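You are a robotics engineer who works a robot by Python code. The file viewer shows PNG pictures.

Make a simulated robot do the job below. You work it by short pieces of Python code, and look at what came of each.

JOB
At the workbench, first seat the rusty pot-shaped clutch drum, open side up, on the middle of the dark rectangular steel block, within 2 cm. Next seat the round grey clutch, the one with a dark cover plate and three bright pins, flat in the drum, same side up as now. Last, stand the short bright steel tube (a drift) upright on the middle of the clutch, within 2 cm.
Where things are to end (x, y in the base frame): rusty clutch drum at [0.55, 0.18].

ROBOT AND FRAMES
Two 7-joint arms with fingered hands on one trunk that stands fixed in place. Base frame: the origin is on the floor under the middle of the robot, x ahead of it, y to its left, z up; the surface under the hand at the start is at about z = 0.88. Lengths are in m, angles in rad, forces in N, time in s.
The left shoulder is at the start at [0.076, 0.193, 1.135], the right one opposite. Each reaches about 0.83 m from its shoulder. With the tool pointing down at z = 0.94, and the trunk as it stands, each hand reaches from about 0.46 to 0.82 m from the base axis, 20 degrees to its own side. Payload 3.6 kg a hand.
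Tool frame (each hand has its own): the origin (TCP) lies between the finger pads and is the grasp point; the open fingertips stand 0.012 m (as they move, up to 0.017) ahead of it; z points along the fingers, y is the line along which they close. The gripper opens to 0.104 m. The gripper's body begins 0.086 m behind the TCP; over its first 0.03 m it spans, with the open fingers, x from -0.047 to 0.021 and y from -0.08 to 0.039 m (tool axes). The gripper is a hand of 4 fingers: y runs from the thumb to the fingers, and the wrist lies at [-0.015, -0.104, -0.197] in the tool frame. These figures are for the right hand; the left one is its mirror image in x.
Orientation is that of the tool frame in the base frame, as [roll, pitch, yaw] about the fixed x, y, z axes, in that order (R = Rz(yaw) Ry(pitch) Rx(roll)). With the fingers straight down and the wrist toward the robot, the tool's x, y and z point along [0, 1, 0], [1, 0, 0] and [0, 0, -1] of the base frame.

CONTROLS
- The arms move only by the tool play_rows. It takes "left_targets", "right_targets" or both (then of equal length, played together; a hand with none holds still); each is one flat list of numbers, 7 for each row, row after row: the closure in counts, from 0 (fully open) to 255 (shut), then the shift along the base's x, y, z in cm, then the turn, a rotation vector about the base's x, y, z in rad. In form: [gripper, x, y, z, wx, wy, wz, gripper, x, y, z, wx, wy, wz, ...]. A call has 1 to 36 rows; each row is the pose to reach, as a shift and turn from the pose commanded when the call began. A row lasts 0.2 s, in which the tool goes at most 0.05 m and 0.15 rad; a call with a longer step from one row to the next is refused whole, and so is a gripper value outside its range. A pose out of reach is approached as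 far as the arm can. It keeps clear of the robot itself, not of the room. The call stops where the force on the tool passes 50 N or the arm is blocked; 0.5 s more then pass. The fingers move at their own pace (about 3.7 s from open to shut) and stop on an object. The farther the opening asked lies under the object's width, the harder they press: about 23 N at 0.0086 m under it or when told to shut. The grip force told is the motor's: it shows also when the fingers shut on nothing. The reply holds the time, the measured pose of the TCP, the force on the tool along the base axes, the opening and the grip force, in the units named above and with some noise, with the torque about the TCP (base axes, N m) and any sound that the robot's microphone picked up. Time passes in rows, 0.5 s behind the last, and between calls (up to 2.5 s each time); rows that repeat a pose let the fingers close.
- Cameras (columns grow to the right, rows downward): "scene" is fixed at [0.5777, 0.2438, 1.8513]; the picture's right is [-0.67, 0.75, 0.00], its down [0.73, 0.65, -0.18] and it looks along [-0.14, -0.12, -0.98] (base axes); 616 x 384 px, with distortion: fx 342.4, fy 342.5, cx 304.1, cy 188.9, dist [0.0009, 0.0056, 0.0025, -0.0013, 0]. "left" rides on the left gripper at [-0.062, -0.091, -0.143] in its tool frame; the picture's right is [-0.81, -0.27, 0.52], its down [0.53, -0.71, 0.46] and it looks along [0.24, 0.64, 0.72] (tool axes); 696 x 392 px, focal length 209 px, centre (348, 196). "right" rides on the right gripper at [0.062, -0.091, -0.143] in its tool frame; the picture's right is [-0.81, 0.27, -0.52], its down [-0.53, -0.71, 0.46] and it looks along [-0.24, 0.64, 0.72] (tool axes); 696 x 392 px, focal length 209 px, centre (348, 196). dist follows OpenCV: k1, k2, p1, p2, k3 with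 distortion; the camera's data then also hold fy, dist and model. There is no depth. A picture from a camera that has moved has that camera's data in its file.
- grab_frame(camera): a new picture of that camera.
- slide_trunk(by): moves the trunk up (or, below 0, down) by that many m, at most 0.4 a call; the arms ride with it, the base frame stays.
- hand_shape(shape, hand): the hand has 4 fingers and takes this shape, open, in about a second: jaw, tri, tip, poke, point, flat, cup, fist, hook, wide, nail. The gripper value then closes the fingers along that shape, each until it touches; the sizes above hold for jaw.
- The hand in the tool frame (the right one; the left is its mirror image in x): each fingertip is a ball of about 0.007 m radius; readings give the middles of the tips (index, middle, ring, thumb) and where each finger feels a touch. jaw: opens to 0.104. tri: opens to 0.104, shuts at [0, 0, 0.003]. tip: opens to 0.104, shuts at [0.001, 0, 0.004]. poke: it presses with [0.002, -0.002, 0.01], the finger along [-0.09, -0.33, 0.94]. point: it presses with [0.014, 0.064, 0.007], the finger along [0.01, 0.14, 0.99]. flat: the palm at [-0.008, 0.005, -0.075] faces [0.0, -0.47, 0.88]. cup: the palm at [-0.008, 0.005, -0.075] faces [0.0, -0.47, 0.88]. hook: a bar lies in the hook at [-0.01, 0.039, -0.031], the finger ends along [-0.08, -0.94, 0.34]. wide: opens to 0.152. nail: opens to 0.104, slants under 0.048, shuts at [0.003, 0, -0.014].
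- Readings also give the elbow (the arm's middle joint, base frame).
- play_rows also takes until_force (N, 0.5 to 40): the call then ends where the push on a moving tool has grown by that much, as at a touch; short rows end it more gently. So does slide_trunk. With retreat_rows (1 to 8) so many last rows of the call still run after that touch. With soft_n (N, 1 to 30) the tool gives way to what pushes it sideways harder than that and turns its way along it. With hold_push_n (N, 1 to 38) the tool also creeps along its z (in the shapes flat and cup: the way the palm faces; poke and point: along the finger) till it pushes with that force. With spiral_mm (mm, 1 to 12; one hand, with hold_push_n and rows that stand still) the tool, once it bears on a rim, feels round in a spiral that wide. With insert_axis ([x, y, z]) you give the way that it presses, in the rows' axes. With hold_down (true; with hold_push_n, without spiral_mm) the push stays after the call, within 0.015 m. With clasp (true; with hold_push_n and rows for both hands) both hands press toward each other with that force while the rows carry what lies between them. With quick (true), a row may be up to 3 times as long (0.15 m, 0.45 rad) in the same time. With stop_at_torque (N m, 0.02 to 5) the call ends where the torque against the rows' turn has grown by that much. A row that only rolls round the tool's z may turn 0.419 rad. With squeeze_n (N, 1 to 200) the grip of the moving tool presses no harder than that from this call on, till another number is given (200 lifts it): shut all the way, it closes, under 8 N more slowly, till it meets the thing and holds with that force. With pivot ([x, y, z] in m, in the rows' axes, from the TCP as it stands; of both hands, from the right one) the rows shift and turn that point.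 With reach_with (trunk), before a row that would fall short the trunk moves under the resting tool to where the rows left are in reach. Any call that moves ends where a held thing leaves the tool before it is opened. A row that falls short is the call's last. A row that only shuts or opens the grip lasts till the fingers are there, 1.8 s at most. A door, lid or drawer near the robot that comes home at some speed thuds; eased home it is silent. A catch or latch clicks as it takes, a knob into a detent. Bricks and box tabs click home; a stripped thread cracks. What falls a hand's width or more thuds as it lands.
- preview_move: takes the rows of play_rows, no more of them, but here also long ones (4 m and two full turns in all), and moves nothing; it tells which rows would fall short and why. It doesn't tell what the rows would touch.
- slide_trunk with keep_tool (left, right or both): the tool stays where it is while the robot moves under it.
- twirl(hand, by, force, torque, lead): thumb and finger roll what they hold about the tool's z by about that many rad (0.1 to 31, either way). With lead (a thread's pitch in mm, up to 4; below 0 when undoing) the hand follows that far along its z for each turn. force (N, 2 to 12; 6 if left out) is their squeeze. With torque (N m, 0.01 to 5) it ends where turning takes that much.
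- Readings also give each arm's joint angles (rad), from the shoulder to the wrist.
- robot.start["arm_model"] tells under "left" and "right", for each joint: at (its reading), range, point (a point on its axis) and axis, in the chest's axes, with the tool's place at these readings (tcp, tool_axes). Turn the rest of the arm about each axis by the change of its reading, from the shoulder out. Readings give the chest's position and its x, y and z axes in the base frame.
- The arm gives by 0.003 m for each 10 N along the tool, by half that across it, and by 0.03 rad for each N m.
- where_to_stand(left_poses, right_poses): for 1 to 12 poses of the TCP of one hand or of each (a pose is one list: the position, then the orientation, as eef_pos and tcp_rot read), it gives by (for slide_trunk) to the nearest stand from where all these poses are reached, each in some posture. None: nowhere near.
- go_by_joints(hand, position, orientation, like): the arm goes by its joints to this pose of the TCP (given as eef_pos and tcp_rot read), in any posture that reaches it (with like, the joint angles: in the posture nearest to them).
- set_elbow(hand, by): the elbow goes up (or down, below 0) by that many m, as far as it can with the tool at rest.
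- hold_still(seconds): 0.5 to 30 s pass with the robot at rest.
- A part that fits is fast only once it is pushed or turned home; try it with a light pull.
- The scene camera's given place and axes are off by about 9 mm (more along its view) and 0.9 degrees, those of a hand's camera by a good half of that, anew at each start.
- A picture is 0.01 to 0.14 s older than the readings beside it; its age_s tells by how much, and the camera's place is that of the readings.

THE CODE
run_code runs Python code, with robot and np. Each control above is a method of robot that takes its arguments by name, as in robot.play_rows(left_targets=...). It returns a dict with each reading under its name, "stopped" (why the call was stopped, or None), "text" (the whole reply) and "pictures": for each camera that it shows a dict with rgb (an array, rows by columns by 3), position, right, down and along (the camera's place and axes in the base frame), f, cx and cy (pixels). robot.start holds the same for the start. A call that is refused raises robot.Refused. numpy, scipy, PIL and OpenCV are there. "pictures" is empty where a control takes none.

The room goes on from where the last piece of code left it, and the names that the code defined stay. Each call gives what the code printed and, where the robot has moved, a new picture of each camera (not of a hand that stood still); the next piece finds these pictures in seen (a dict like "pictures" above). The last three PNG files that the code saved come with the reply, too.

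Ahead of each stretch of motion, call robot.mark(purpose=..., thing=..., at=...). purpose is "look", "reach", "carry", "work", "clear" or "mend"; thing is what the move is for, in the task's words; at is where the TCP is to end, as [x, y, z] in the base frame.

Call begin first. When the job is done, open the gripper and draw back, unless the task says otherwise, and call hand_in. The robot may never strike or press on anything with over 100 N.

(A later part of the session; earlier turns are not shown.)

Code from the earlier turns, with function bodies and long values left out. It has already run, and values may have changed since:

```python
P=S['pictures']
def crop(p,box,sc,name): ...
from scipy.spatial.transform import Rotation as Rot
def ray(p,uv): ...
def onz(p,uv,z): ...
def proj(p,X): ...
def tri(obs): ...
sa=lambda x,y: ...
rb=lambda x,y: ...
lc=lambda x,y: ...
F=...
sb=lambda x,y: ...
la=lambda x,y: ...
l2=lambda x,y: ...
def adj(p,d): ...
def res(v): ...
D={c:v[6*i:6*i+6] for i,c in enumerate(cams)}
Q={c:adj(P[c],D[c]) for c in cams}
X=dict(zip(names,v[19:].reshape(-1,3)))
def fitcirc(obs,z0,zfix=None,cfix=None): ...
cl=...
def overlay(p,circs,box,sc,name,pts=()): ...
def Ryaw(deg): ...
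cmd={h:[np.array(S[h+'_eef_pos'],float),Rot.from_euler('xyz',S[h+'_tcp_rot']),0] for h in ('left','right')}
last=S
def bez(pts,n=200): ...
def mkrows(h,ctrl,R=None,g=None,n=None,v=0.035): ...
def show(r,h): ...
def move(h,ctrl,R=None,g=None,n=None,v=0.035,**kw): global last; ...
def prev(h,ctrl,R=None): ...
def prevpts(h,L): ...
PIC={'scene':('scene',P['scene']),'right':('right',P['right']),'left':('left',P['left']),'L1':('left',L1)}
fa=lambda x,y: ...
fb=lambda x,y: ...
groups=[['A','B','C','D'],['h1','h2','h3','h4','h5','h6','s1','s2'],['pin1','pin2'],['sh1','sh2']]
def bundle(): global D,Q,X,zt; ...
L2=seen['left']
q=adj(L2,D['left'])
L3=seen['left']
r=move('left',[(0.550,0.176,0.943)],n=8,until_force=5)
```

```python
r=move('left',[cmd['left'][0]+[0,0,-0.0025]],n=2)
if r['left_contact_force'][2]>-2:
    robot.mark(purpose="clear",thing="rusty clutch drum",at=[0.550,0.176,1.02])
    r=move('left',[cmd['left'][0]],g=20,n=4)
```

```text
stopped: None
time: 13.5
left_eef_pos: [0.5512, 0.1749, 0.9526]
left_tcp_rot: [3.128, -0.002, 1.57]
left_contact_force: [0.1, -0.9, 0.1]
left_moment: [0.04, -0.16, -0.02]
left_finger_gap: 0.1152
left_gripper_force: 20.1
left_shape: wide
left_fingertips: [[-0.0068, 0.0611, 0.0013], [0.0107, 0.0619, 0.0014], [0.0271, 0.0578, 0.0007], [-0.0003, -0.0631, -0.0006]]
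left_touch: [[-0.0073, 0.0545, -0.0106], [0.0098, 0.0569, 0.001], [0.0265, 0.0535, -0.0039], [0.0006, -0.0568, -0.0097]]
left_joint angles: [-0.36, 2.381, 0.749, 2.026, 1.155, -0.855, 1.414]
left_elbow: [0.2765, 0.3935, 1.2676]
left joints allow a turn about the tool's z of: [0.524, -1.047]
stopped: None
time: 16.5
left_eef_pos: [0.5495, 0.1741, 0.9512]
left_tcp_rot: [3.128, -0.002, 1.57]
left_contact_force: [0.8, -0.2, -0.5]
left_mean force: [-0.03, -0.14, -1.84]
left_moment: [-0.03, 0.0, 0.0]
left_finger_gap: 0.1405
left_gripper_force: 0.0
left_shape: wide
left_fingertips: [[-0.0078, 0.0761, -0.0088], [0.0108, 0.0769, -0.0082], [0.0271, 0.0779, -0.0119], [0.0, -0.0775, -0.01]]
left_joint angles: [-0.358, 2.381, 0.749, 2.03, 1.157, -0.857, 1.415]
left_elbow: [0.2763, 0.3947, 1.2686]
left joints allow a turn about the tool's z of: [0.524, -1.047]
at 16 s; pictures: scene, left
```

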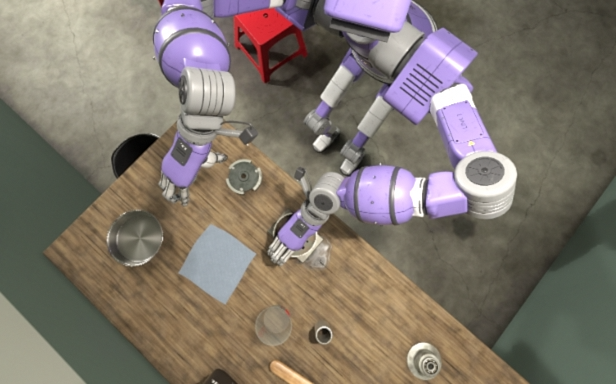

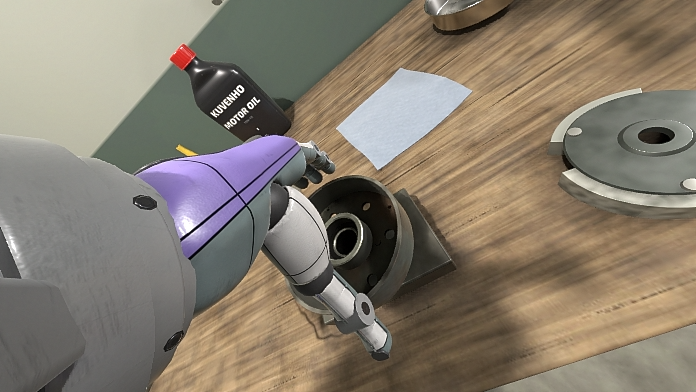

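```python
L4=seen['left']
robot.mark(purpose="clear",thing="rusty clutch drum",at=[0.63,0.40,1.05])
r=move('left',[(0.550,0.176,1.08),(0.56,0.20,1.07),(0.63,0.40,1.05)],R=Ryaw(-20))
L5=r['pictures']['left'] if 'left' in r['pictures'] else None
```

```text
stopped: None
time: 19.8
left_eef_pos: [0.6289, 0.399, 1.0503]
left_tcp_rot: [3.139, -0.001, 1.227]
left_contact_force: [0.1, 0.1, 0.1]
left_moment: [-0.01, -0.01, 0.0]
left_finger_gap: 0.1405
left_gripper_force: 0.0
left_shape: wide
left_fingertips: [[-0.0078, 0.0761, -0.0088], [0.0108, 0.0769, -0.0082], [0.0271, 0.0779, -0.0119], [0.0, -0.0775, -0.01]]
left_joint angles: [-0.457, 2.164, 0.962, 1.126, 2.107, -0.99, -0.346]
left_elbow: [0.249, 0.4405, 1.2259]
left joints allow a turn about the tool's z of: [0.524, -1.92]
at 20 s; pictures: scene, left
```

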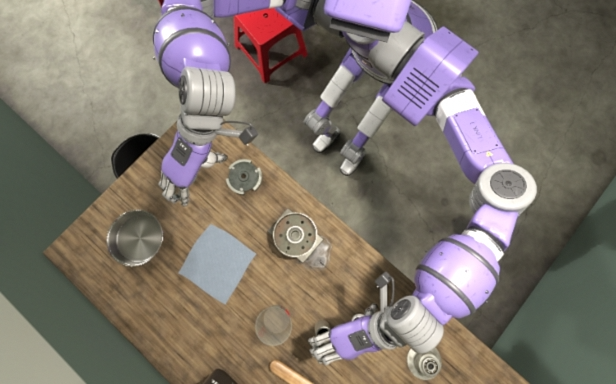

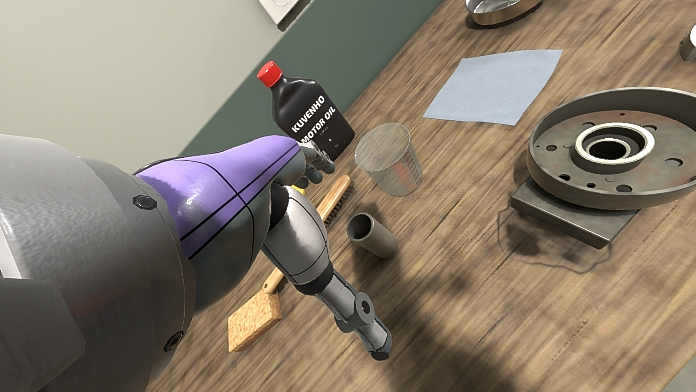

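```python
S5=seen['scene']; L5=seen['left']; R5=robot.grab_frame(camera='right')['pictures']['right']
crop(S5,(262,203,327,268),16,'a.png')
crop(L5,(416,40,696,260),5,'b.png')
crop(R5,(10,180,220,320),6,'c.png')
print(R5['position'],P['right']['position'])
```

```text
[0.505  0.0426 1.3258] [0.5048 0.0435 1.3248]
at 20 s; pictures: a.png, b.png, c.png
```

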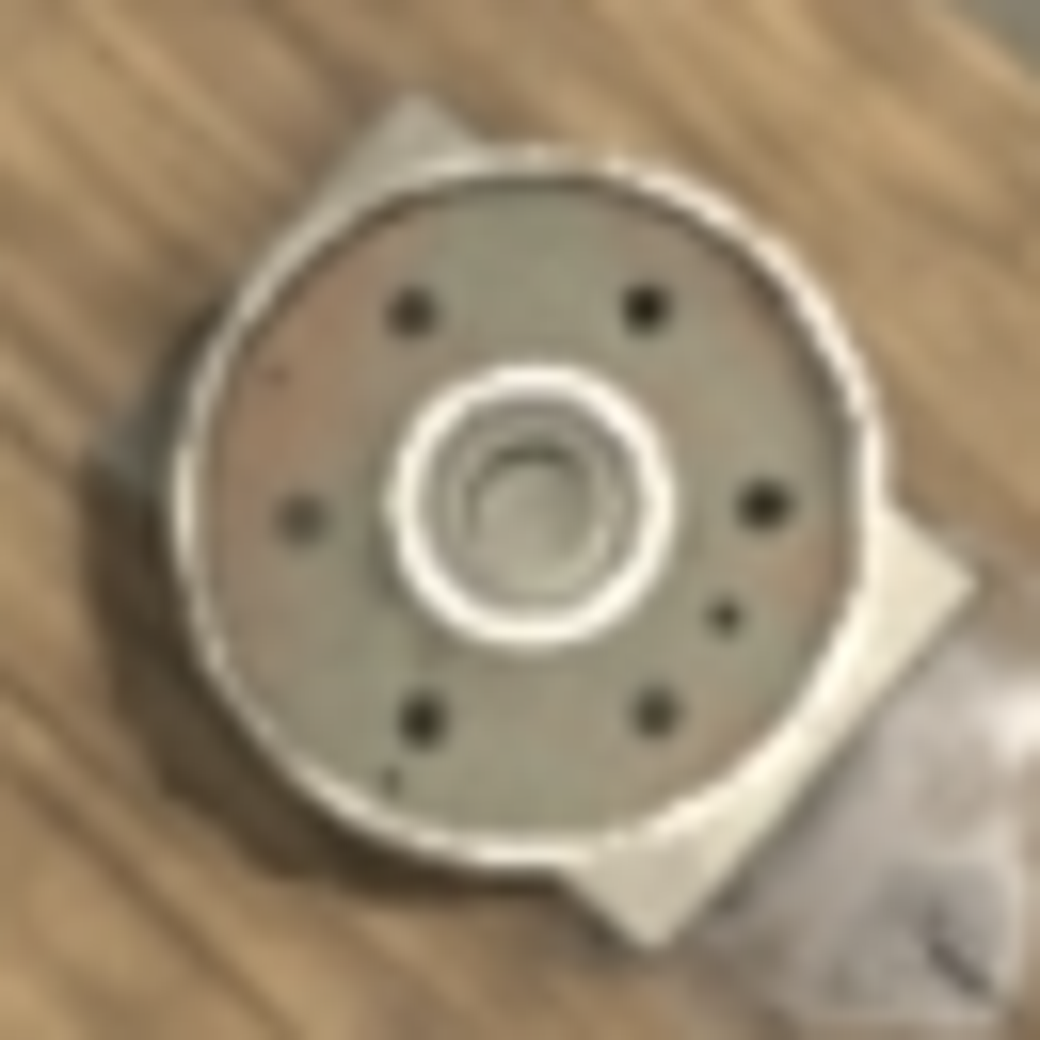

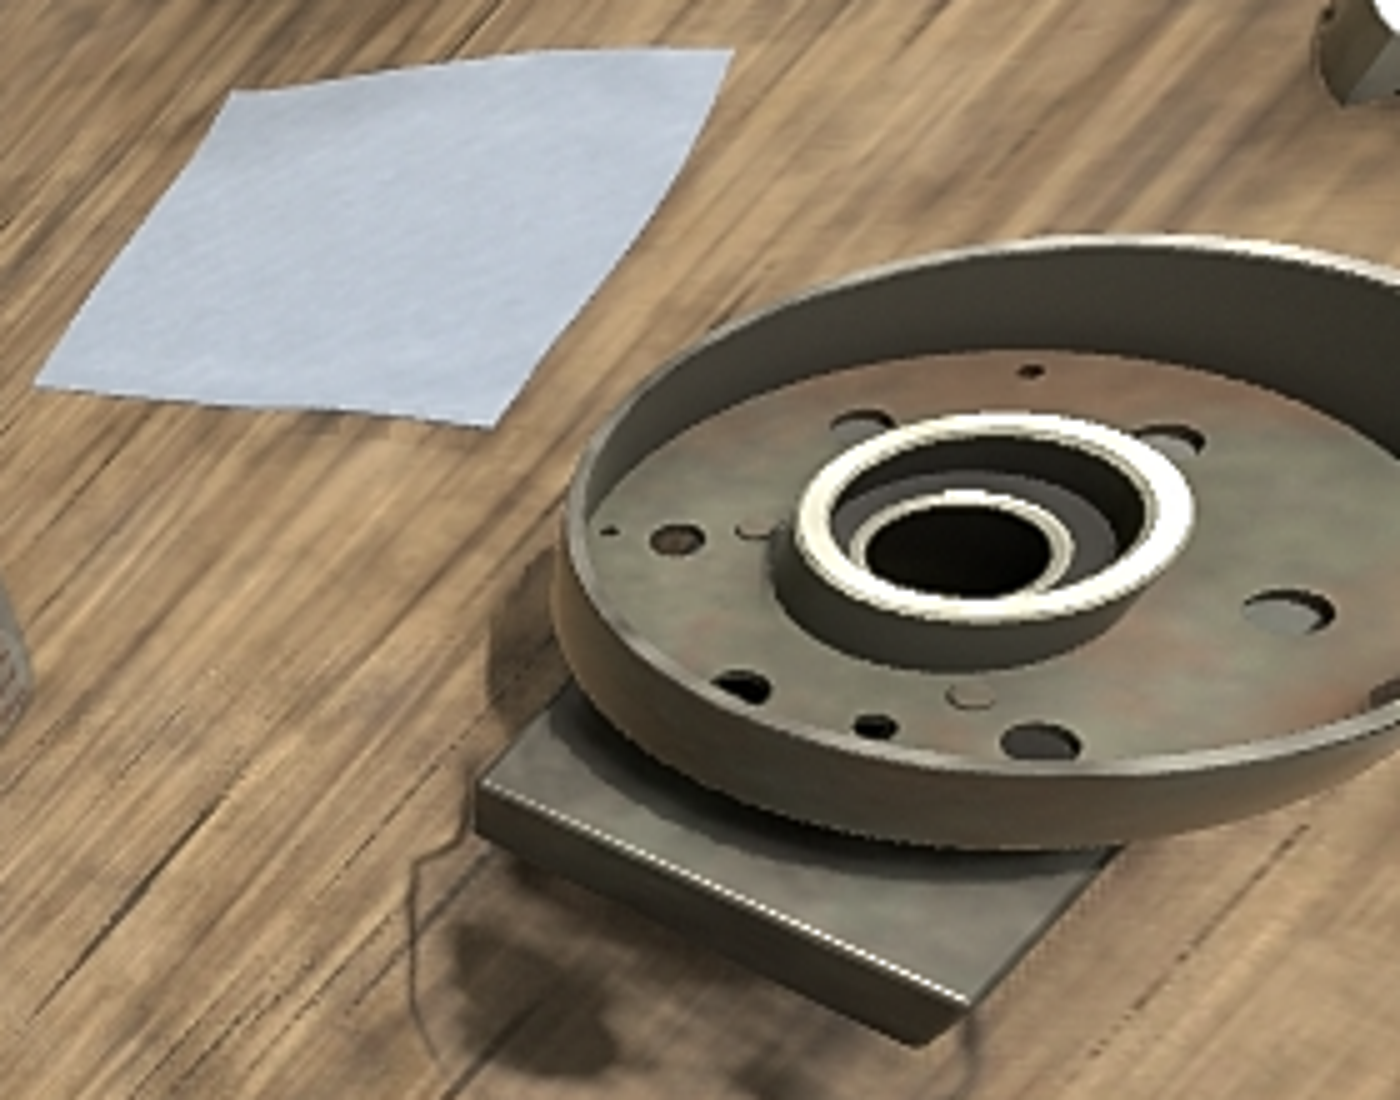

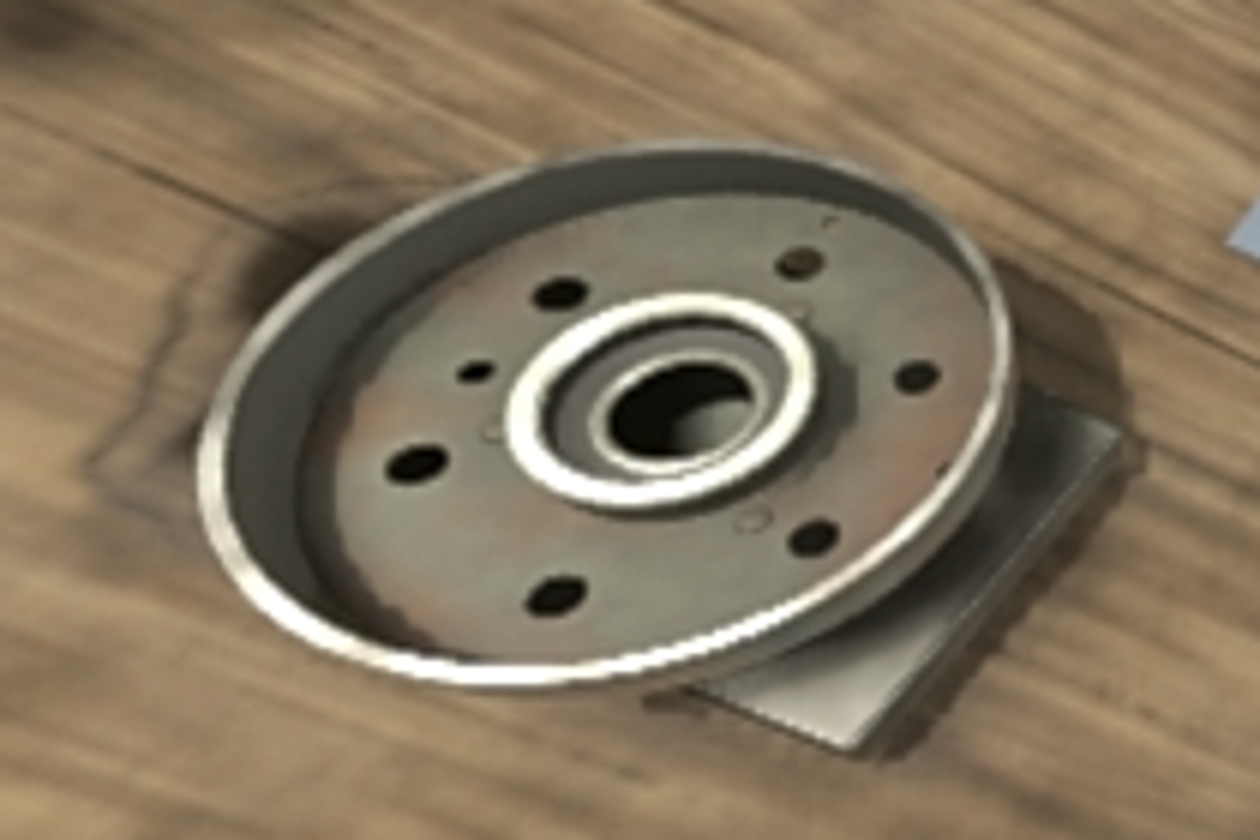

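```python
PIC.update(L5=('left',L5),R5=('right',R5),L3=('left',L3))
s5=lambda x,y:(262+x/16,203+y/16); l5=lambda x,y:(416+x/5,40+y/5); r5=lambda x,y:(10+x/6,180+y/6); l3=lambda x,y:(520+x/7,80+y/7)
T={'g1':((411,312),None,(813,538)),'g2':((645,307),(1289,612),(556,596)),'g3':((764,507),(1040,742),(416,464)),'g4':((654,713),(742,687),(559,294)),'g5':((422,720),(677,540),(799,263)),'g6':((300,519),None,(916,377)),'t1':((723,616),(874,726),(475,372)),'t2':((277,376),(1030,371),None),'hub2':((531,506),None,None)}
for k,(a,b,c) in T.items():
    if k=='hub2': continue
    F[k]={'scene':s5(*a)}
    if b: F[k]['L5']=l5(*b)
    if c: F[k]['R5']=r5(*c)
groups.append(['g1','g2','g3','g4','g5','g6','t1','t2'])
for k,a in dict(B=(972,1005),C=(476,784),Bb=(918,1049),cl1=(735,49),cl2=(495,429),cl3=(33,384)).items(): F[k]['L5']=l5(*a)
for k,a in dict(A=(850,750),D=(1122,434),cl2=(1227,243)).items(): F[k]['R5']=r5(*a)
for k,a in dict(sh1=(208,490),sh2=(282,706),sh1b=(188,570),sh2b=(252,772),pin1=(369,426),pin2=(1143,800),clutch=(901,466)).items(): F[k]['L3']=l3(*a)
F['sh3']=dict(L3=l3(812,138),right=rb(1151,1072)); groups[3].append('sh3')
F['cl1']['L3']=(475.5,96.5);F['cl2']['L3']=(383,173.5);F['cl3']['L3']=(339.5,131)
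bundle()
drum=np.mean([X['g%d'%i] for i in range(1,7)],0); print(drum)
rimL=[(565,520),(620,395),(780,297),(1000,240),(1200,235),(1380,272),(600,620),(750,720),(950,768),(1150,772),(1350,735)]
rimR=[(196,470),(250,335),(400,213),(600,147),(750,140),(900,185),(1000,290),(1008,400),(920,540),(760,635),(520,687),(350,662),(235,585)]
print(fitcirc([(Q['L5'],l5(*a)) for a in rimL]+[(Q['R5'],r5(*a)) for a in rimR],0.96))
inL=[(583,520),(640,400),(790,305),(1000,252),(1200,250),(1380,288)]
print(fitcirc([(Q['L5'],l5(*a)) for a in inL]+[(Q['R5'],r5(*a)) for a in [(226,470),(260,575),(370,643),(520,663),(750,615),(900,525),(990,390)]],0.96))
print('clutch',fitcirc([(Q['right'],rb(*a)) for a in cl]+[(Q['L3'],l3(*a)) for a in [(208,490),(260,365),(400,262),(600,178),(812,138),(282,706),(400,800),(600,893),(850,943),(1100,952)]],0.8954))
print('cover',fitcirc([(Q['L3'],l3(*a)) for a in [(303,520),(350,385),(500,270),(700,195),(950,161),(1200,172),(350,630),(500,745),(700,820),(950,853),(1200,845)]],0.9,cfix=X['clutch'][:2]))
print('boss',fitcirc([(Q['L3'],l3(*a)) for a in [(650,487),(700,565),(800,600),(920,608),(1050,585),(1140,535),(1162,480),(690,415)]],0.9,cfix=X['clutch'][:2]))
print('bosstop',fitcirc([(Q['L3'],l3(*a)) for a in [(686,470),(740,550),(850,580),(1000,575),(1100,530),(1142,470),(1080,395),(900,358),(760,385)]],0.9,cfix=X['clutch'][:2]))
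```

```text
50.209544531831774 0.8778849732995053 {'scene': array([ 0.0003, -0.0052, -0.0005,  0.0127, -0.0047,  0.009 ]), 'right': array([-0.0005, -0.0017, -0.004 ,  0.0003, -0.0003, -0.0026]), 'left': array([ 0.0016,  0.001 ,  0.0015, -0.0015,  0.0002,  0.006 ])}
A [0.5069 0.1144 0.906 ] 0.9
B [0.5069 0.2442 0.906 ] 0.6
C [0.5916 0.2445 0.9059] 0.9
D [0.5912 0.1141 0.9059] 0.7
cl1 [ 0.6833 -0.0238  0.8782] 1.0
cl2 [0.6588 0.1298 0.8797] 0.5
cl3 [0.8122 0.1585 0.8789] 0.4
tube [0.6843 0.3943 0.9674] 0.5
clutch [ 0.5211 -0.0429  0.9007] 0.2
hub [0.5063 0.3387 0.9212] 0.5
pin1 [ 0.553  -0.0208  0.9008] 0.4
pin2 [ 0.4859 -0.0253  0.9008] 0.4
h1 [0.4948 0.3026 0.9059] 0.1
h2 [0.4685 0.3308 0.9059] 0.2
h3 [0.4803 0.3675 0.9059] 0.1
h4 [0.5178 0.3759 0.9058] 0.2
h5 [0.5438 0.3477 0.9059] 0.0
h6 [0.5326 0.3111 0.9059] 0.1
s1 [0.4986 0.3744 0.9059] 0.1
s2 [0.5173 0.2917 0.9059] 0.2
sh1 [ 0.5587 -0.0083  0.8946] 0.5
sh2 [0.5306 0.0076 0.8945] 0.2
sh1b [ 0.5586 -0.0084  0.877 ] 0.2
sh2b [0.5306 0.0076 0.8778] 0.3
Ab [0.5066 0.1142 0.8778] 0.7
Bb [0.5068 0.2444 0.8778] 0.6
g1 [0.5386 0.1443 0.9372] 0.2
g2 [0.5125 0.1728 0.9371] 0.2
g3 [0.5239 0.2094 0.9373] 0.2
g4 [0.5611 0.2178 0.9373] 0.2
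g5 [0.5874 0.1899 0.9372] 0.2
g6 [0.5762 0.1529 0.9372] 0.0
t1 [0.542  0.2163 0.9372] 0.1
t2 [0.561  0.1339 0.9372] 0.1
sh3 [ 0.5601 -0.0771  0.8946] 0.1
block [0.54913669 0.17928538 0.90596495] drum [0.50628179 0.33927463 0.90586045]
[0.54993586 0.18117418 0.93722045]
(array([0.5501, 0.1807, 0.9615, 0.0575]), np.float64(0.0015))
(array([0.5502, 0.1813, 0.9619, 0.0542]), np.float64(0.0007))
clutch (array([ 0.5213, -0.0436,  0.8942,  0.052 ]), np.float64(0.0011))
cover (array([ 0.5295, -5.2578,  0.8981,  0.043 ]), np.float64(0.0005))
boss (array([0.5165, 1.0028, 0.8982, 0.0159]), np.float64(0.0004))
bosstop (array([0.5198, 5.1624, 0.9002, 0.0141]), np.float64(0.0004))
at 20 s; pictures: none, as the robot has not moved
```

```python
RC=Ryaw(30); cc=np.array([0.5212,-0.0432]); tc=cc+0.002*RC.as_matrix()[:2,0]
robot.mark(purpose="reach",thing="round grey clutch",at=[float(tc[0]),float(tc[1]),0.892])
r=robot.hand_shape(shape='wide',hand='right')
r=move('right',[(*tc,1.06),(*tc,0.935)],R=RC,g=35,v=0.04)
```

```text
stopped: None
time: 23.2
right_eef_pos: [0.5196, -0.0403, 0.9368]
right_tcp_rot: [-3.137, -0.002, 2.097]
right_contact_force: [0.0, -0.6, 0.8]
right_moment: [-0.03, -0.02, 0.0]
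right_finger_gap: 0.1308
right_gripper_force: 0.1
right_shape: wide
right_fingertips: [[0.0059, 0.0685, -0.0044], [-0.0116, 0.0735, -0.0044], [-0.0269, 0.0738, -0.0079], [0.0004, -0.07, -0.0048]]
right_joint angles: [2.087, 0.716, -1.555, 2.011, -2.056, 1.134, -2.265]
right_elbow: [0.3312, -0.3737, 1.1309]
right joints allow a turn about the tool's z of: [5.76, -0.349]
at 23 s; pictures: scene, right
```

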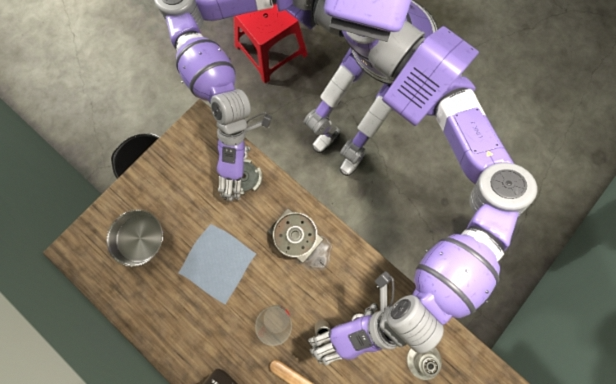

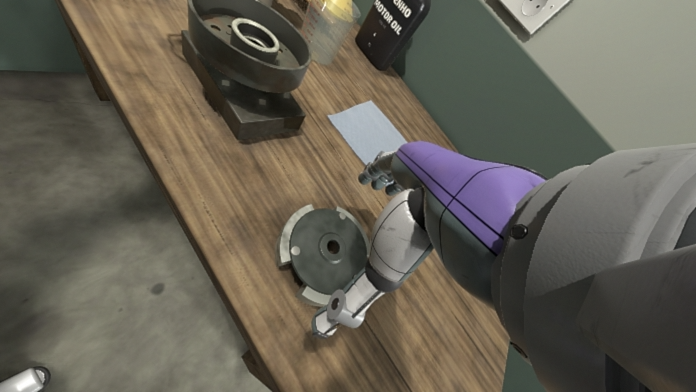

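```python
R6=seen['right']; q=adj(R6,D['right'])
overlay(q,[(*cc,0.8945,0.0517)],(260,150,410,345),7,'a.png',[X[k] for k in ['sh1','sh2','sh1b','sh2b','pin1','pin2','clutch']])
overlay(q,[],(170,0,400,160),6,'b.png',[X[k] for k in ['A','B','D','Ab','Bb','cl2','cl3','g5','g6']])
```

```text
at 23 s; pictures: a.png, b.png
```

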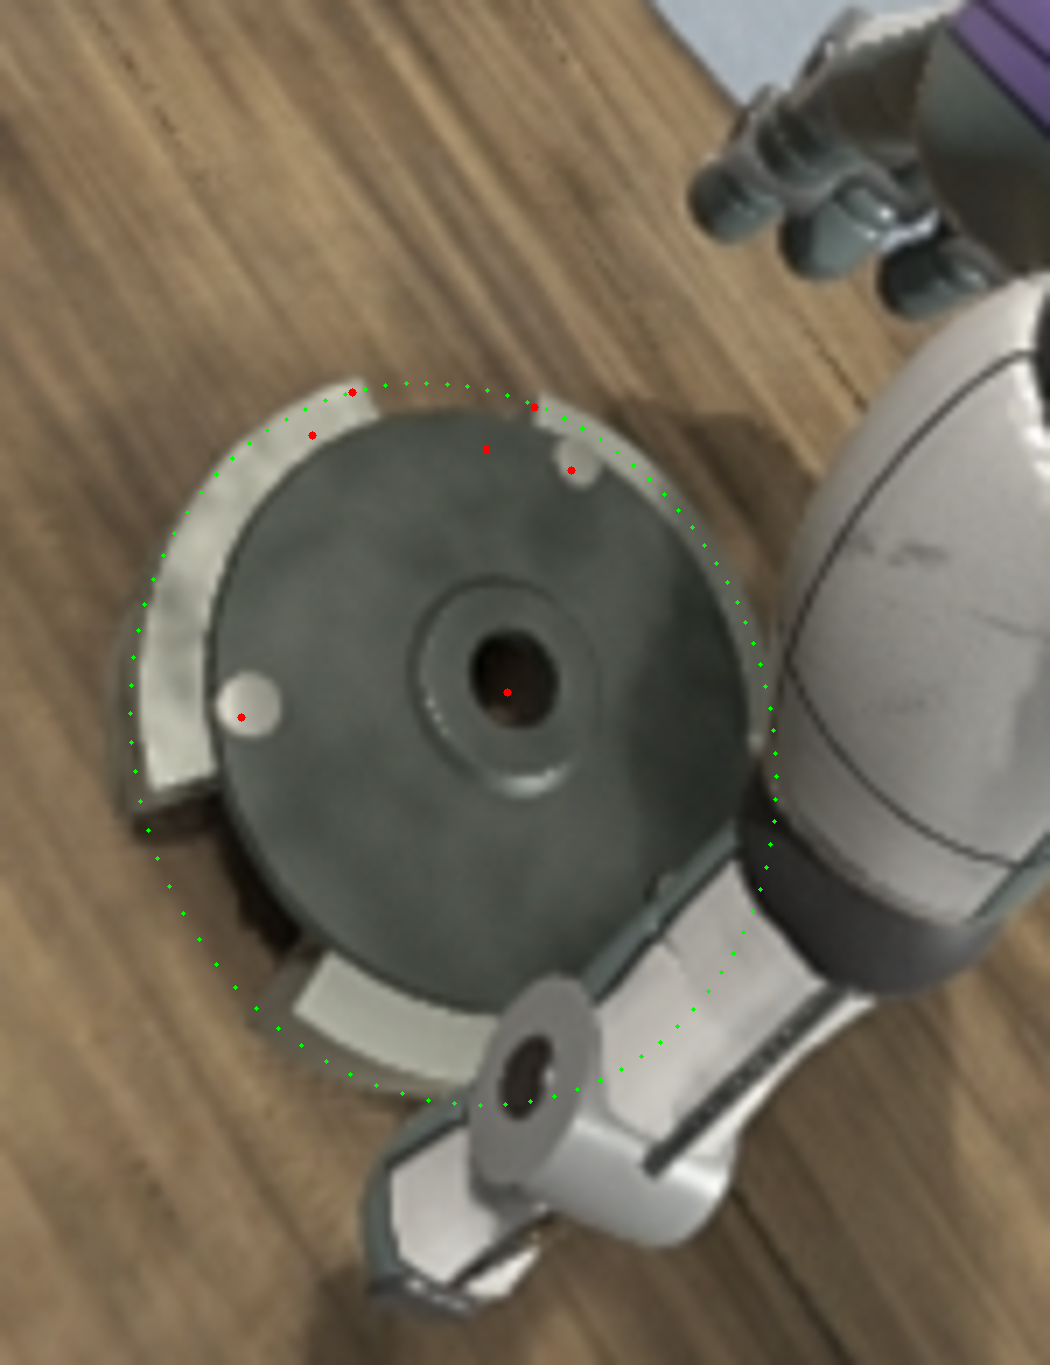

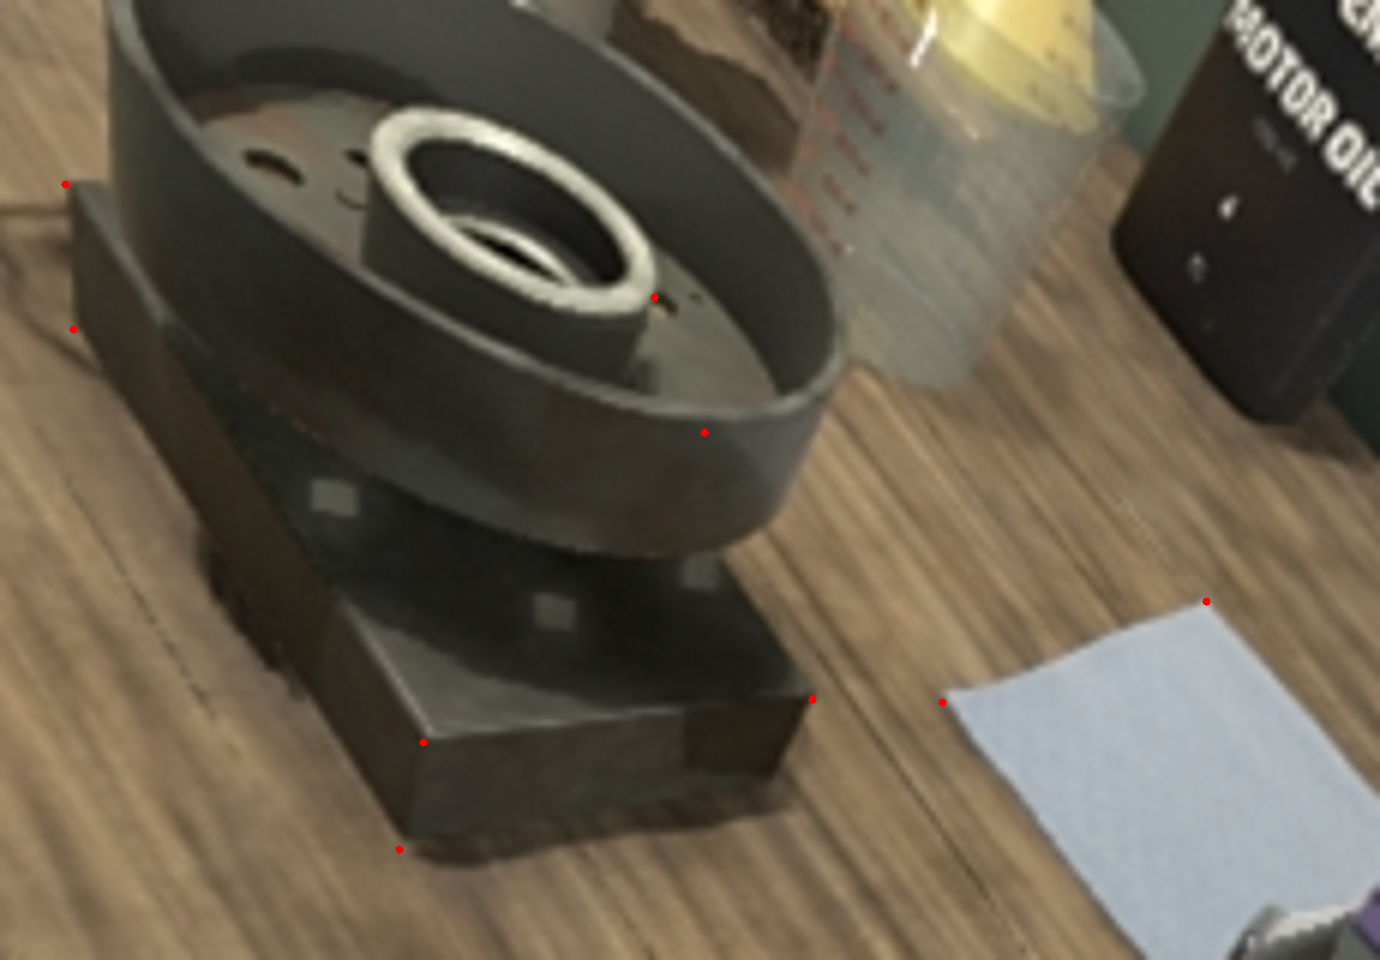

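```python
PIC['R6']=('right',R6)
a6=lambda x,y:(260+x/7,150+y/7); b6=lambda x,y:(170+x/6,y/6)
for k,a in dict(sh1=(541,392),sh2=(359,377),pin1=(577,461),pin2=(248,704),clutch=(514,678)).items(): F[k]['R6']=a6(*a)
F['sh4']=dict(R6=a6(151,793),right=rb(927,1278)); F['sh5']=dict(R6=a6(292,1013),right=rb(1007,1304)); groups[3]+=['sh4','sh5']
for k,a in dict(A=(429,740),D=(812,695),B=(70,183),Bb=(76,326),Ab=(408,842),cl2=(942,692),cl3=(1207,602),g3=(274,171)).items(): F[k]['R6']=b6(*a)
bundle()
drum=np.mean([X['g%d'%i] for i in range(1,7)],0); print(drum)
for k in groups[3]:
    d=X[k]-X['clutch']; print(k,np.degrees(np.arctan2(d[1],d[0])).round(1),np.hypot(d[0],d[1]).round(4))
```

```text
61.08624393110752 0.8784164190441939 {'scene': array([-0.0005, -0.0059, -0.0008,  0.0112, -0.0034,  0.0092]), 'right': array([-0.0013, -0.0006, -0.0042,  0.003 ,  0.0003,  0.0002]), 'left': array([ 0.0005,  0.0014,  0.0018, -0.001 ,  0.0007,  0.0057])}
A [0.5073 0.1152 0.9061] 0.9
B [0.5072 0.2451 0.9062] 0.6
C [0.5919 0.2454 0.9061] 0.9
D [0.5914 0.115  0.9061] 0.7
cl1 [ 0.6834 -0.0227  0.8788] 1.0
cl2 [0.6587 0.1311 0.8807] 0.7
cl3 [0.8128 0.1593 0.8791] 0.4
tube [0.6846 0.3953 0.9679] 0.5
clutch [ 0.5212 -0.0417  0.9014] 0.3
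hub [0.5066 0.3396 0.9215] 0.5
pin1 [ 0.5533 -0.0198  0.9012] 0.3
pin2 [ 0.4862 -0.0243  0.9013] 0.4
h1 [0.4951 0.3036 0.9061] 0.2
h2 [0.4688 0.3318 0.9061] 0.2
h3 [0.4806 0.3685 0.9061] 0.1
h4 [0.5181 0.3768 0.9061] 0.2
h5 [0.5441 0.3486 0.9061] 0.0
h6 [0.5329 0.3121 0.9061] 0.1
s1 [0.4989 0.3754 0.9061] 0.1
s2 [0.5176 0.2926 0.9061] 0.2
sh1 [ 0.5588 -0.007   0.8957] 0.5
sh2 [0.5308 0.009  0.8956] 0.3
sh1b [ 0.5587 -0.0071  0.878 ] 0.2
sh2b [0.5307 0.0089 0.8787] 0.3
Ab [0.5071 0.1151 0.8784] 0.9
Bb [0.507  0.2454 0.8784] 0.6
g1 [0.5388 0.145  0.9368] 0.2
g2 [0.5127 0.1734 0.9368] 0.1
g3 [0.5241 0.2099 0.9367] 0.4
g4 [0.5614 0.2185 0.9369] 0.2
g5 [0.5878 0.1906 0.9368] 0.1
g6 [0.5765 0.1536 0.9368] 0.0
t1 [0.5423 0.217  0.9368] 0.1
t2 [0.5613 0.1344 0.9368] 0.1
sh3 [ 0.5601 -0.0756  0.8957] 0.1
sh4 [ 0.4722 -0.0269  0.8956] 0.2
sh5 [ 0.4728 -0.0586  0.8956] 0.1
block [0.5494537  0.18018695 0.90613962] drum [0.50660718 0.3402284  0.90613386]
[0.55022712 0.1818258  0.93680981]
sh1 42.7 0.0512
sh2 79.3 0.0515
sh3 -41.1 0.0516
sh4 163.2 0.0512
sh5 -160.7 0.0513
at 23 s; pictures: none, as the robot has not moved
```

```python
cc=X['clutch'][:2].copy(); tc=cc+0.002*RC.as_matrix()[:2,0]
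robot.mark(purpose="reach",thing="round grey clutch",at=[float(tc[0]),float(tc[1]),0.891])
r=move('right',[(*tc,0.891)],g=52,n=5)
if not r['stopped'] and abs(r['right_eef_pos'][2]-0.8915)<0.002:
    r=move('right',[cmd['right'][0]],g=120,n=4,squeeze_n=18)
```

```text
stopped: None
time: 24.7
right_eef_pos: [0.5188, -0.0386, 0.8929]
right_tcp_rot: [-3.137, -0.002, 2.097]
right_contact_force: [0.5, 0.0, -0.9]
right_moment: [-0.01, -0.02, -0.01]
right_finger_gap: 0.1232
right_gripper_force: 0.0
right_shape: wide
right_fingertips: [[0.0059, 0.0665, -0.0013], [-0.0111, 0.0673, -0.0008], [-0.0274, 0.0682, -0.0049], [-0.0002, -0.0643, -0.0025]]
right_joint angles: [1.997, 0.705, -1.597, 1.997, -2.175, 1.079, -2.232]
right_elbow: [0.3298, -0.3757, 1.1088]
right joints allow a turn about the tool's z of: [5.585, -0.349]
stopped: None
time: 26.4
right_eef_pos: [0.5189, -0.0386, 0.8935]
right_tcp_rot: [-3.133, -0.002, 2.095]
right_contact_force: [-0.5, -1.0, 3.9]
right_mean force: [-0.17, -0.16, 1.11]
right_moment: [-0.15, 0.26, -0.02]
right_finger_gap: 0.0999
right_gripper_force: 12.2
right_shape: wide
right_fingertips: [[0.0058, 0.0563, 0.0042], [-0.0109, 0.0555, 0.0037], [-0.0277, 0.0512, 0.0004], [0.0005, -0.0589, 0.0025]]
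right_touch: [[0.0056, 0.0492, -0.006], [-0.0111, 0.0489, 0.004], -, [0.0007, -0.0508, -0.0045]]
right_joint angles: [2.0, 0.703, -1.595, 1.995, -2.166, 1.084, -2.236]
right_elbow: [0.331, -0.3732, 1.1078]
right joints allow a turn about the tool's z of: [5.585, -0.349]
at 26 s; pictures: scene, right
```

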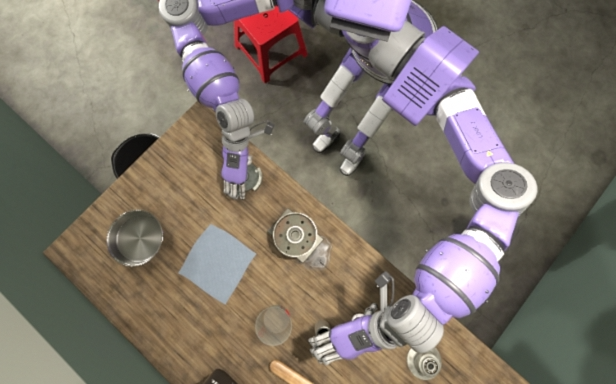

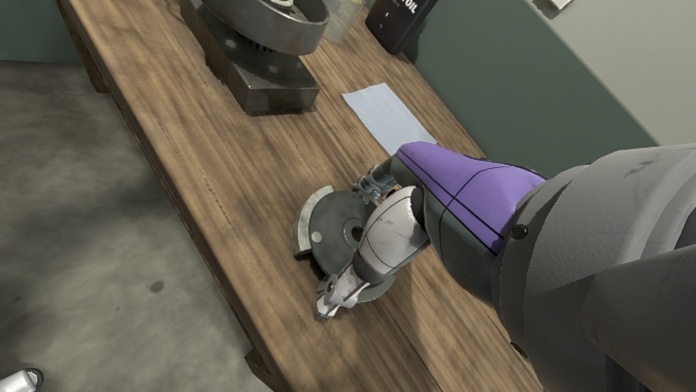

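```python
g=robot.grab_frame(camera='right'); print(g['text'])
R7=g['pictures']['right']; q=adj(R7,D['right'])
def tips(r,h):
    Rm=Rot.from_euler('xyz',r[h+'_tcp_rot']); return np.array(r[h+'_eef_pos'])+Rm.apply(r[h+'_fingertips'])
print(tips(last,'right'))
overlay(q,[(*cc,0.8956,0.0515)],(275,150,425,335),7,'a.png',[X[k] for k in ['sh1','sh2','sh4','sh5','pin1','pin2','clutch']]+list(tips(last,'right')))
crop(R7,(170,0,345,125),7,'b.png')
```

```text
taken
[[ 0.56469943 -0.00541032  0.888828  ]
 [ 0.57236984 -0.020267    0.88930146]
 [ 0.57708404 -0.03695487  0.89260468]
 [ 0.46763996 -0.0676542   0.8915072 ]]
at 26 s; pictures: a.png, b.png
```

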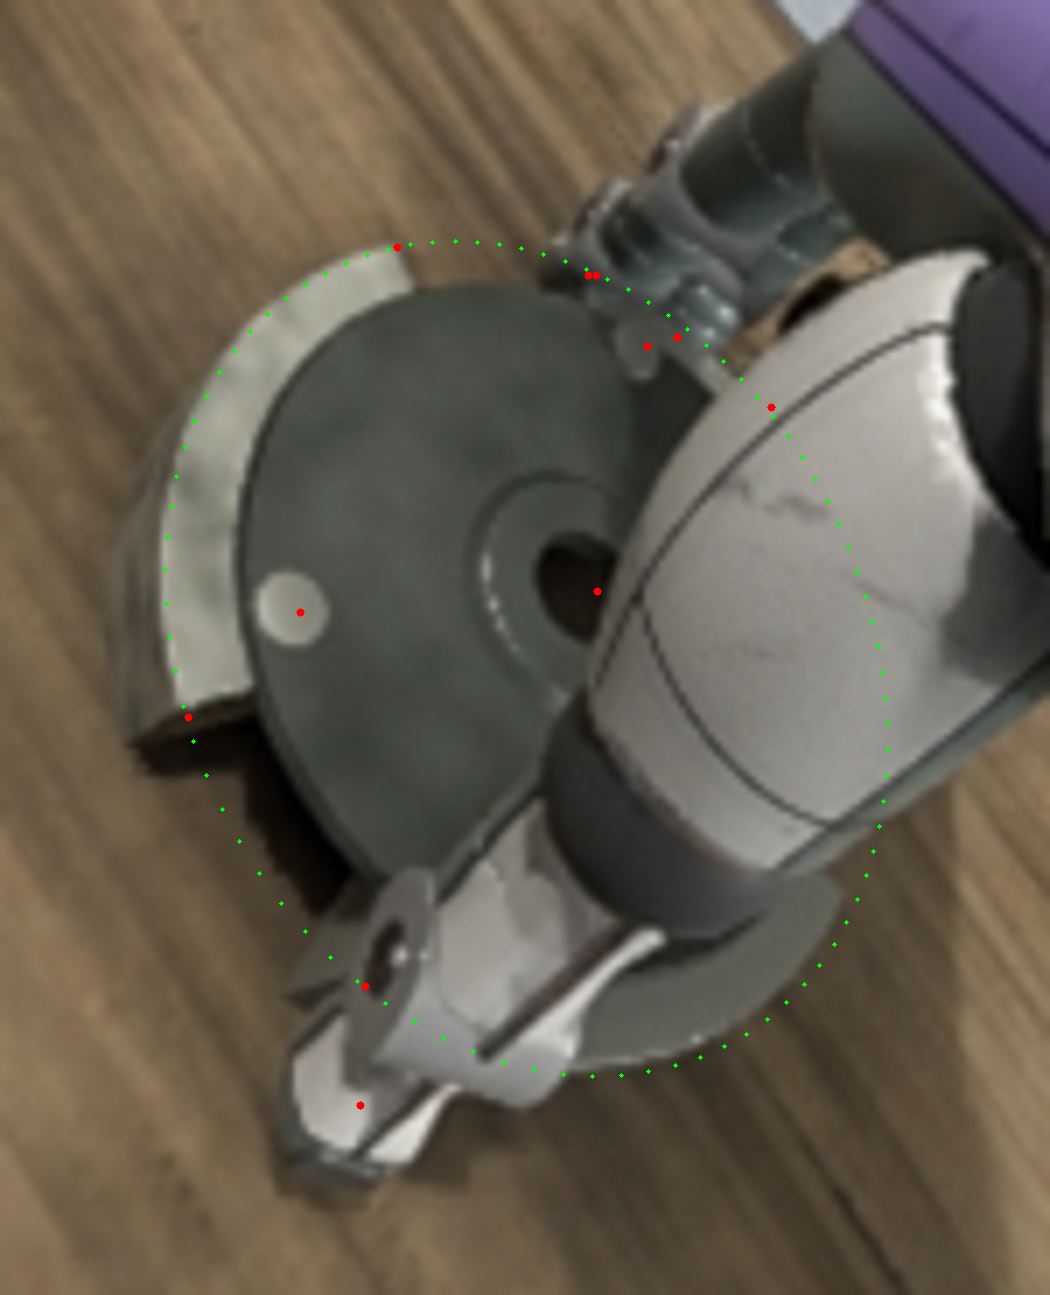

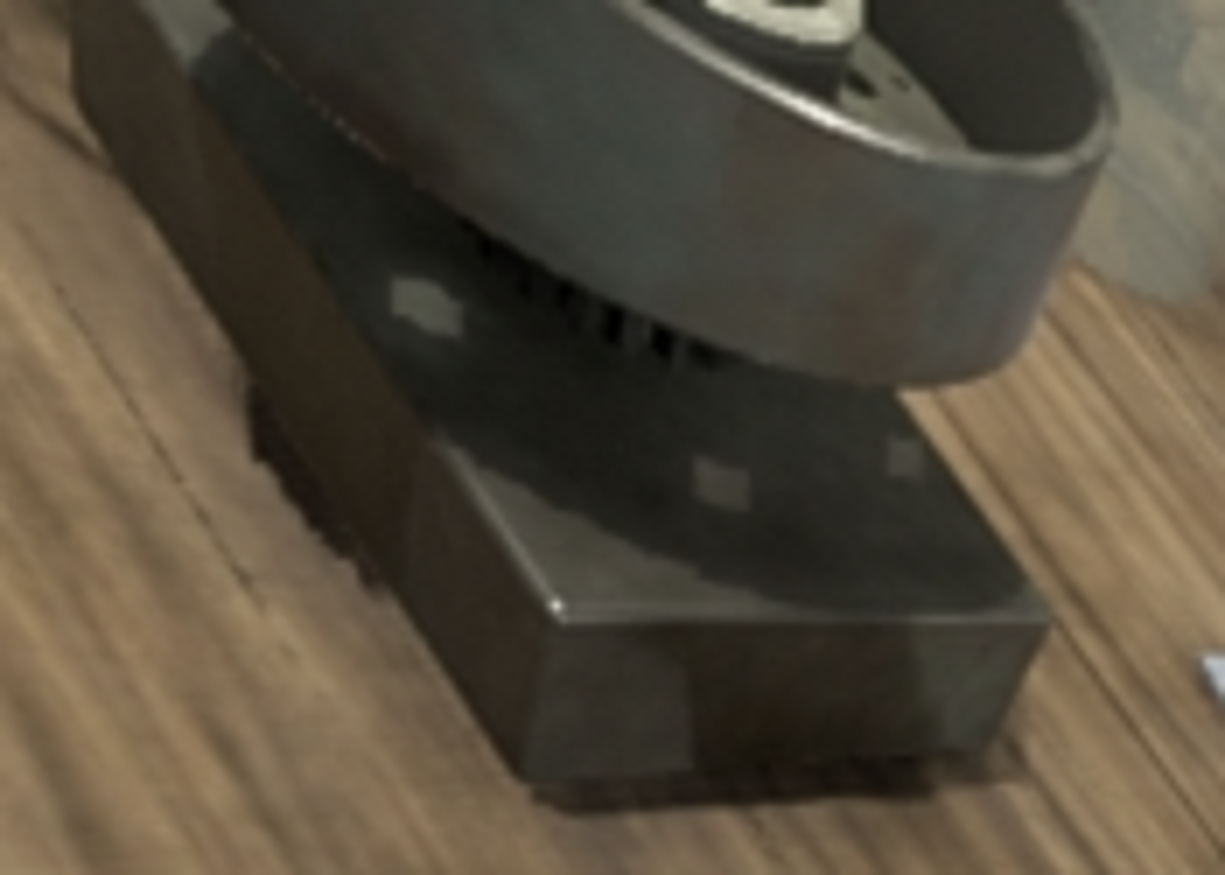

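```python
rC=last
td=drum[:2]+0.002*RC.as_matrix()[:2,0]
robot.mark(purpose="carry",thing="round grey clutch",at=[float(td[0]),float(td[1]),0.972])
r=move('right',[(*tc,0.915)],n=4)
R8=r['pictures']['right']
crop(R8,(275,150,425,335),7,'a.png')
```

```text
stopped: None
time: 27.7
right_eef_pos: [0.5192, -0.0386, 0.9156]
right_tcp_rot: [-3.137, -0.002, 2.096]
right_contact_force: [0.4, -0.5, -6.0]
right_moment: [0.03, -0.01, 0.01]
right_finger_gap: 0.096
right_gripper_force: 17.8
right_shape: wide
right_fingertips: [[0.006, 0.0556, 0.0027], [-0.0109, 0.0555, 0.0037], [-0.028, 0.0488, -0.0005], [0.0012, -0.0569, 0.0031]]
right_touch: [[0.0076, 0.05, -0.0066], [-0.0103, 0.05, 0.0044], [-0.0255, 0.0444, 0.0006], [0.0019, -0.05, -0.003]]
right_joint angles: [2.039, 0.709, -1.569, 2.007, -2.115, 1.114, -2.25]
right_elbow: [0.3297, -0.3726, 1.1198]
right joints allow a turn about the tool's z of: [5.76, -0.349]
Traceback (most recent call last):
  File "code22", line 6, in <module>
    R8=r['pictures']['right']
       ~~~~~~~~~~~~~^^^^^^^^^
KeyError: 'right'
at 28 s; pictures: scene, right
```

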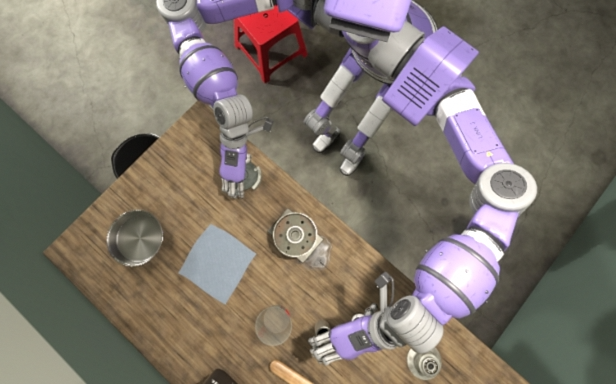

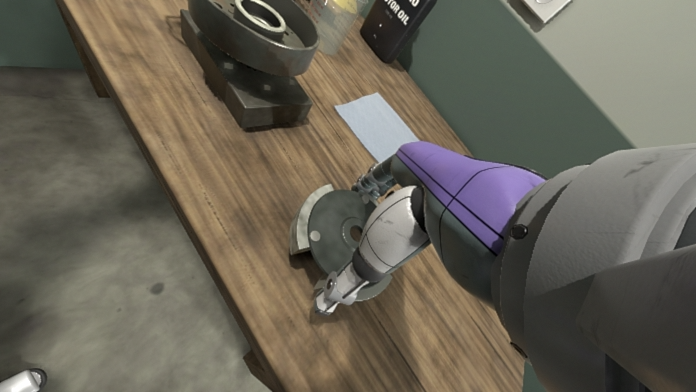

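```python
R8=seen['right']
ctrl=[(*tc,1.03),(0.522,-0.01,1.025),(td[0],td[1]-0.02,1.025),(*td,0.992)]
rows,_=mkrows('right',ctrl,v=0.03); print((rows[:,1:4]/100+cmd['right'][0]).round(3))
r=move('right',ctrl,v=0.03)
```

```text
[[ 0.52  -0.04   0.918]
 [ 0.52  -0.04   0.928]
 [ 0.52  -0.039  0.943]
 [ 0.521 -0.036  0.962]
 [ 0.521 -0.029  0.983]
 [ 0.523 -0.012  1.002]
 [ 0.527  0.012  1.013]
 [ 0.53   0.04   1.018]
 [ 0.534  0.067  1.019]
 [ 0.538  0.094  1.018]
 [ 0.542  0.119  1.015]
 [ 0.545  0.142  1.011]
 [ 0.547  0.16   1.006]
 [ 0.548  0.174  1.   ]
 [ 0.549  0.181  0.995]
 [ 0.549  0.184  0.992]]
stopped: stopped in row 3 (right hand): the held thing left the tool; the commanded pose is now the measured one
time: 28.4
right_eef_pos: [0.5193, -0.0397, 0.9303]
right_tcp_rot: [-3.139, -0.002, 2.096]
right_contact_force: [-0.3, 0.0, 0.3]
right_moment: [0.01, -0.02, 0.01]
right_finger_gap: 0.0847
right_gripper_force: 0.2
right_shape: wide
right_fingertips: [[0.0058, 0.0471, 0.0037], [-0.011, 0.0467, 0.0043], [-0.0266, 0.0477, 0.0006], [0.0003, -0.045, 0.0041]]
right_joint angles: [2.063, 0.714, -1.552, 2.011, -2.08, 1.131, -2.262]
right_elbow: [0.3328, -0.3723, 1.1257]
right joints allow a turn about the tool's z of: [5.76, -0.349]
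stopped in row 3 (right hand): the held thing left the tool; the commanded pose is now the measured one
at 28 s; pictures: scene, right
```

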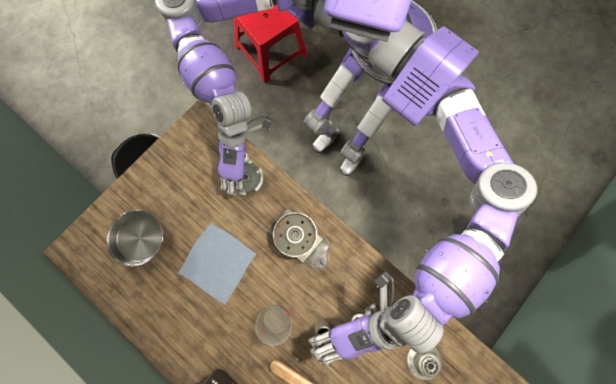

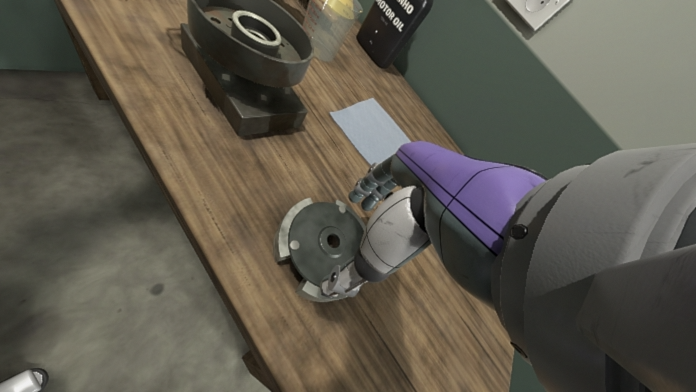

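```python
R9=seen['right']; q=adj(R9,D['right'])
overlay(q,[(*cc,0.8956,0.0515)],(260,150,410,345),7,'a.png',[X[k] for k in ['sh1','sh2','sh4','sh5','pin1','pin2','clutch']])
q=adj(R8,D['right']); dz=np.array([0.0003,0,0.0221])
overlay(q,[(*cc,0.8956+dz[2],0.0515)],(275,150,425,335),7,'b.png',[X[k]+dz for k in ['sh1','sh2','sh4','sh5','pin1','pin2','clutch']])
```

```text
at 28 s; pictures: a.png, b.png
```

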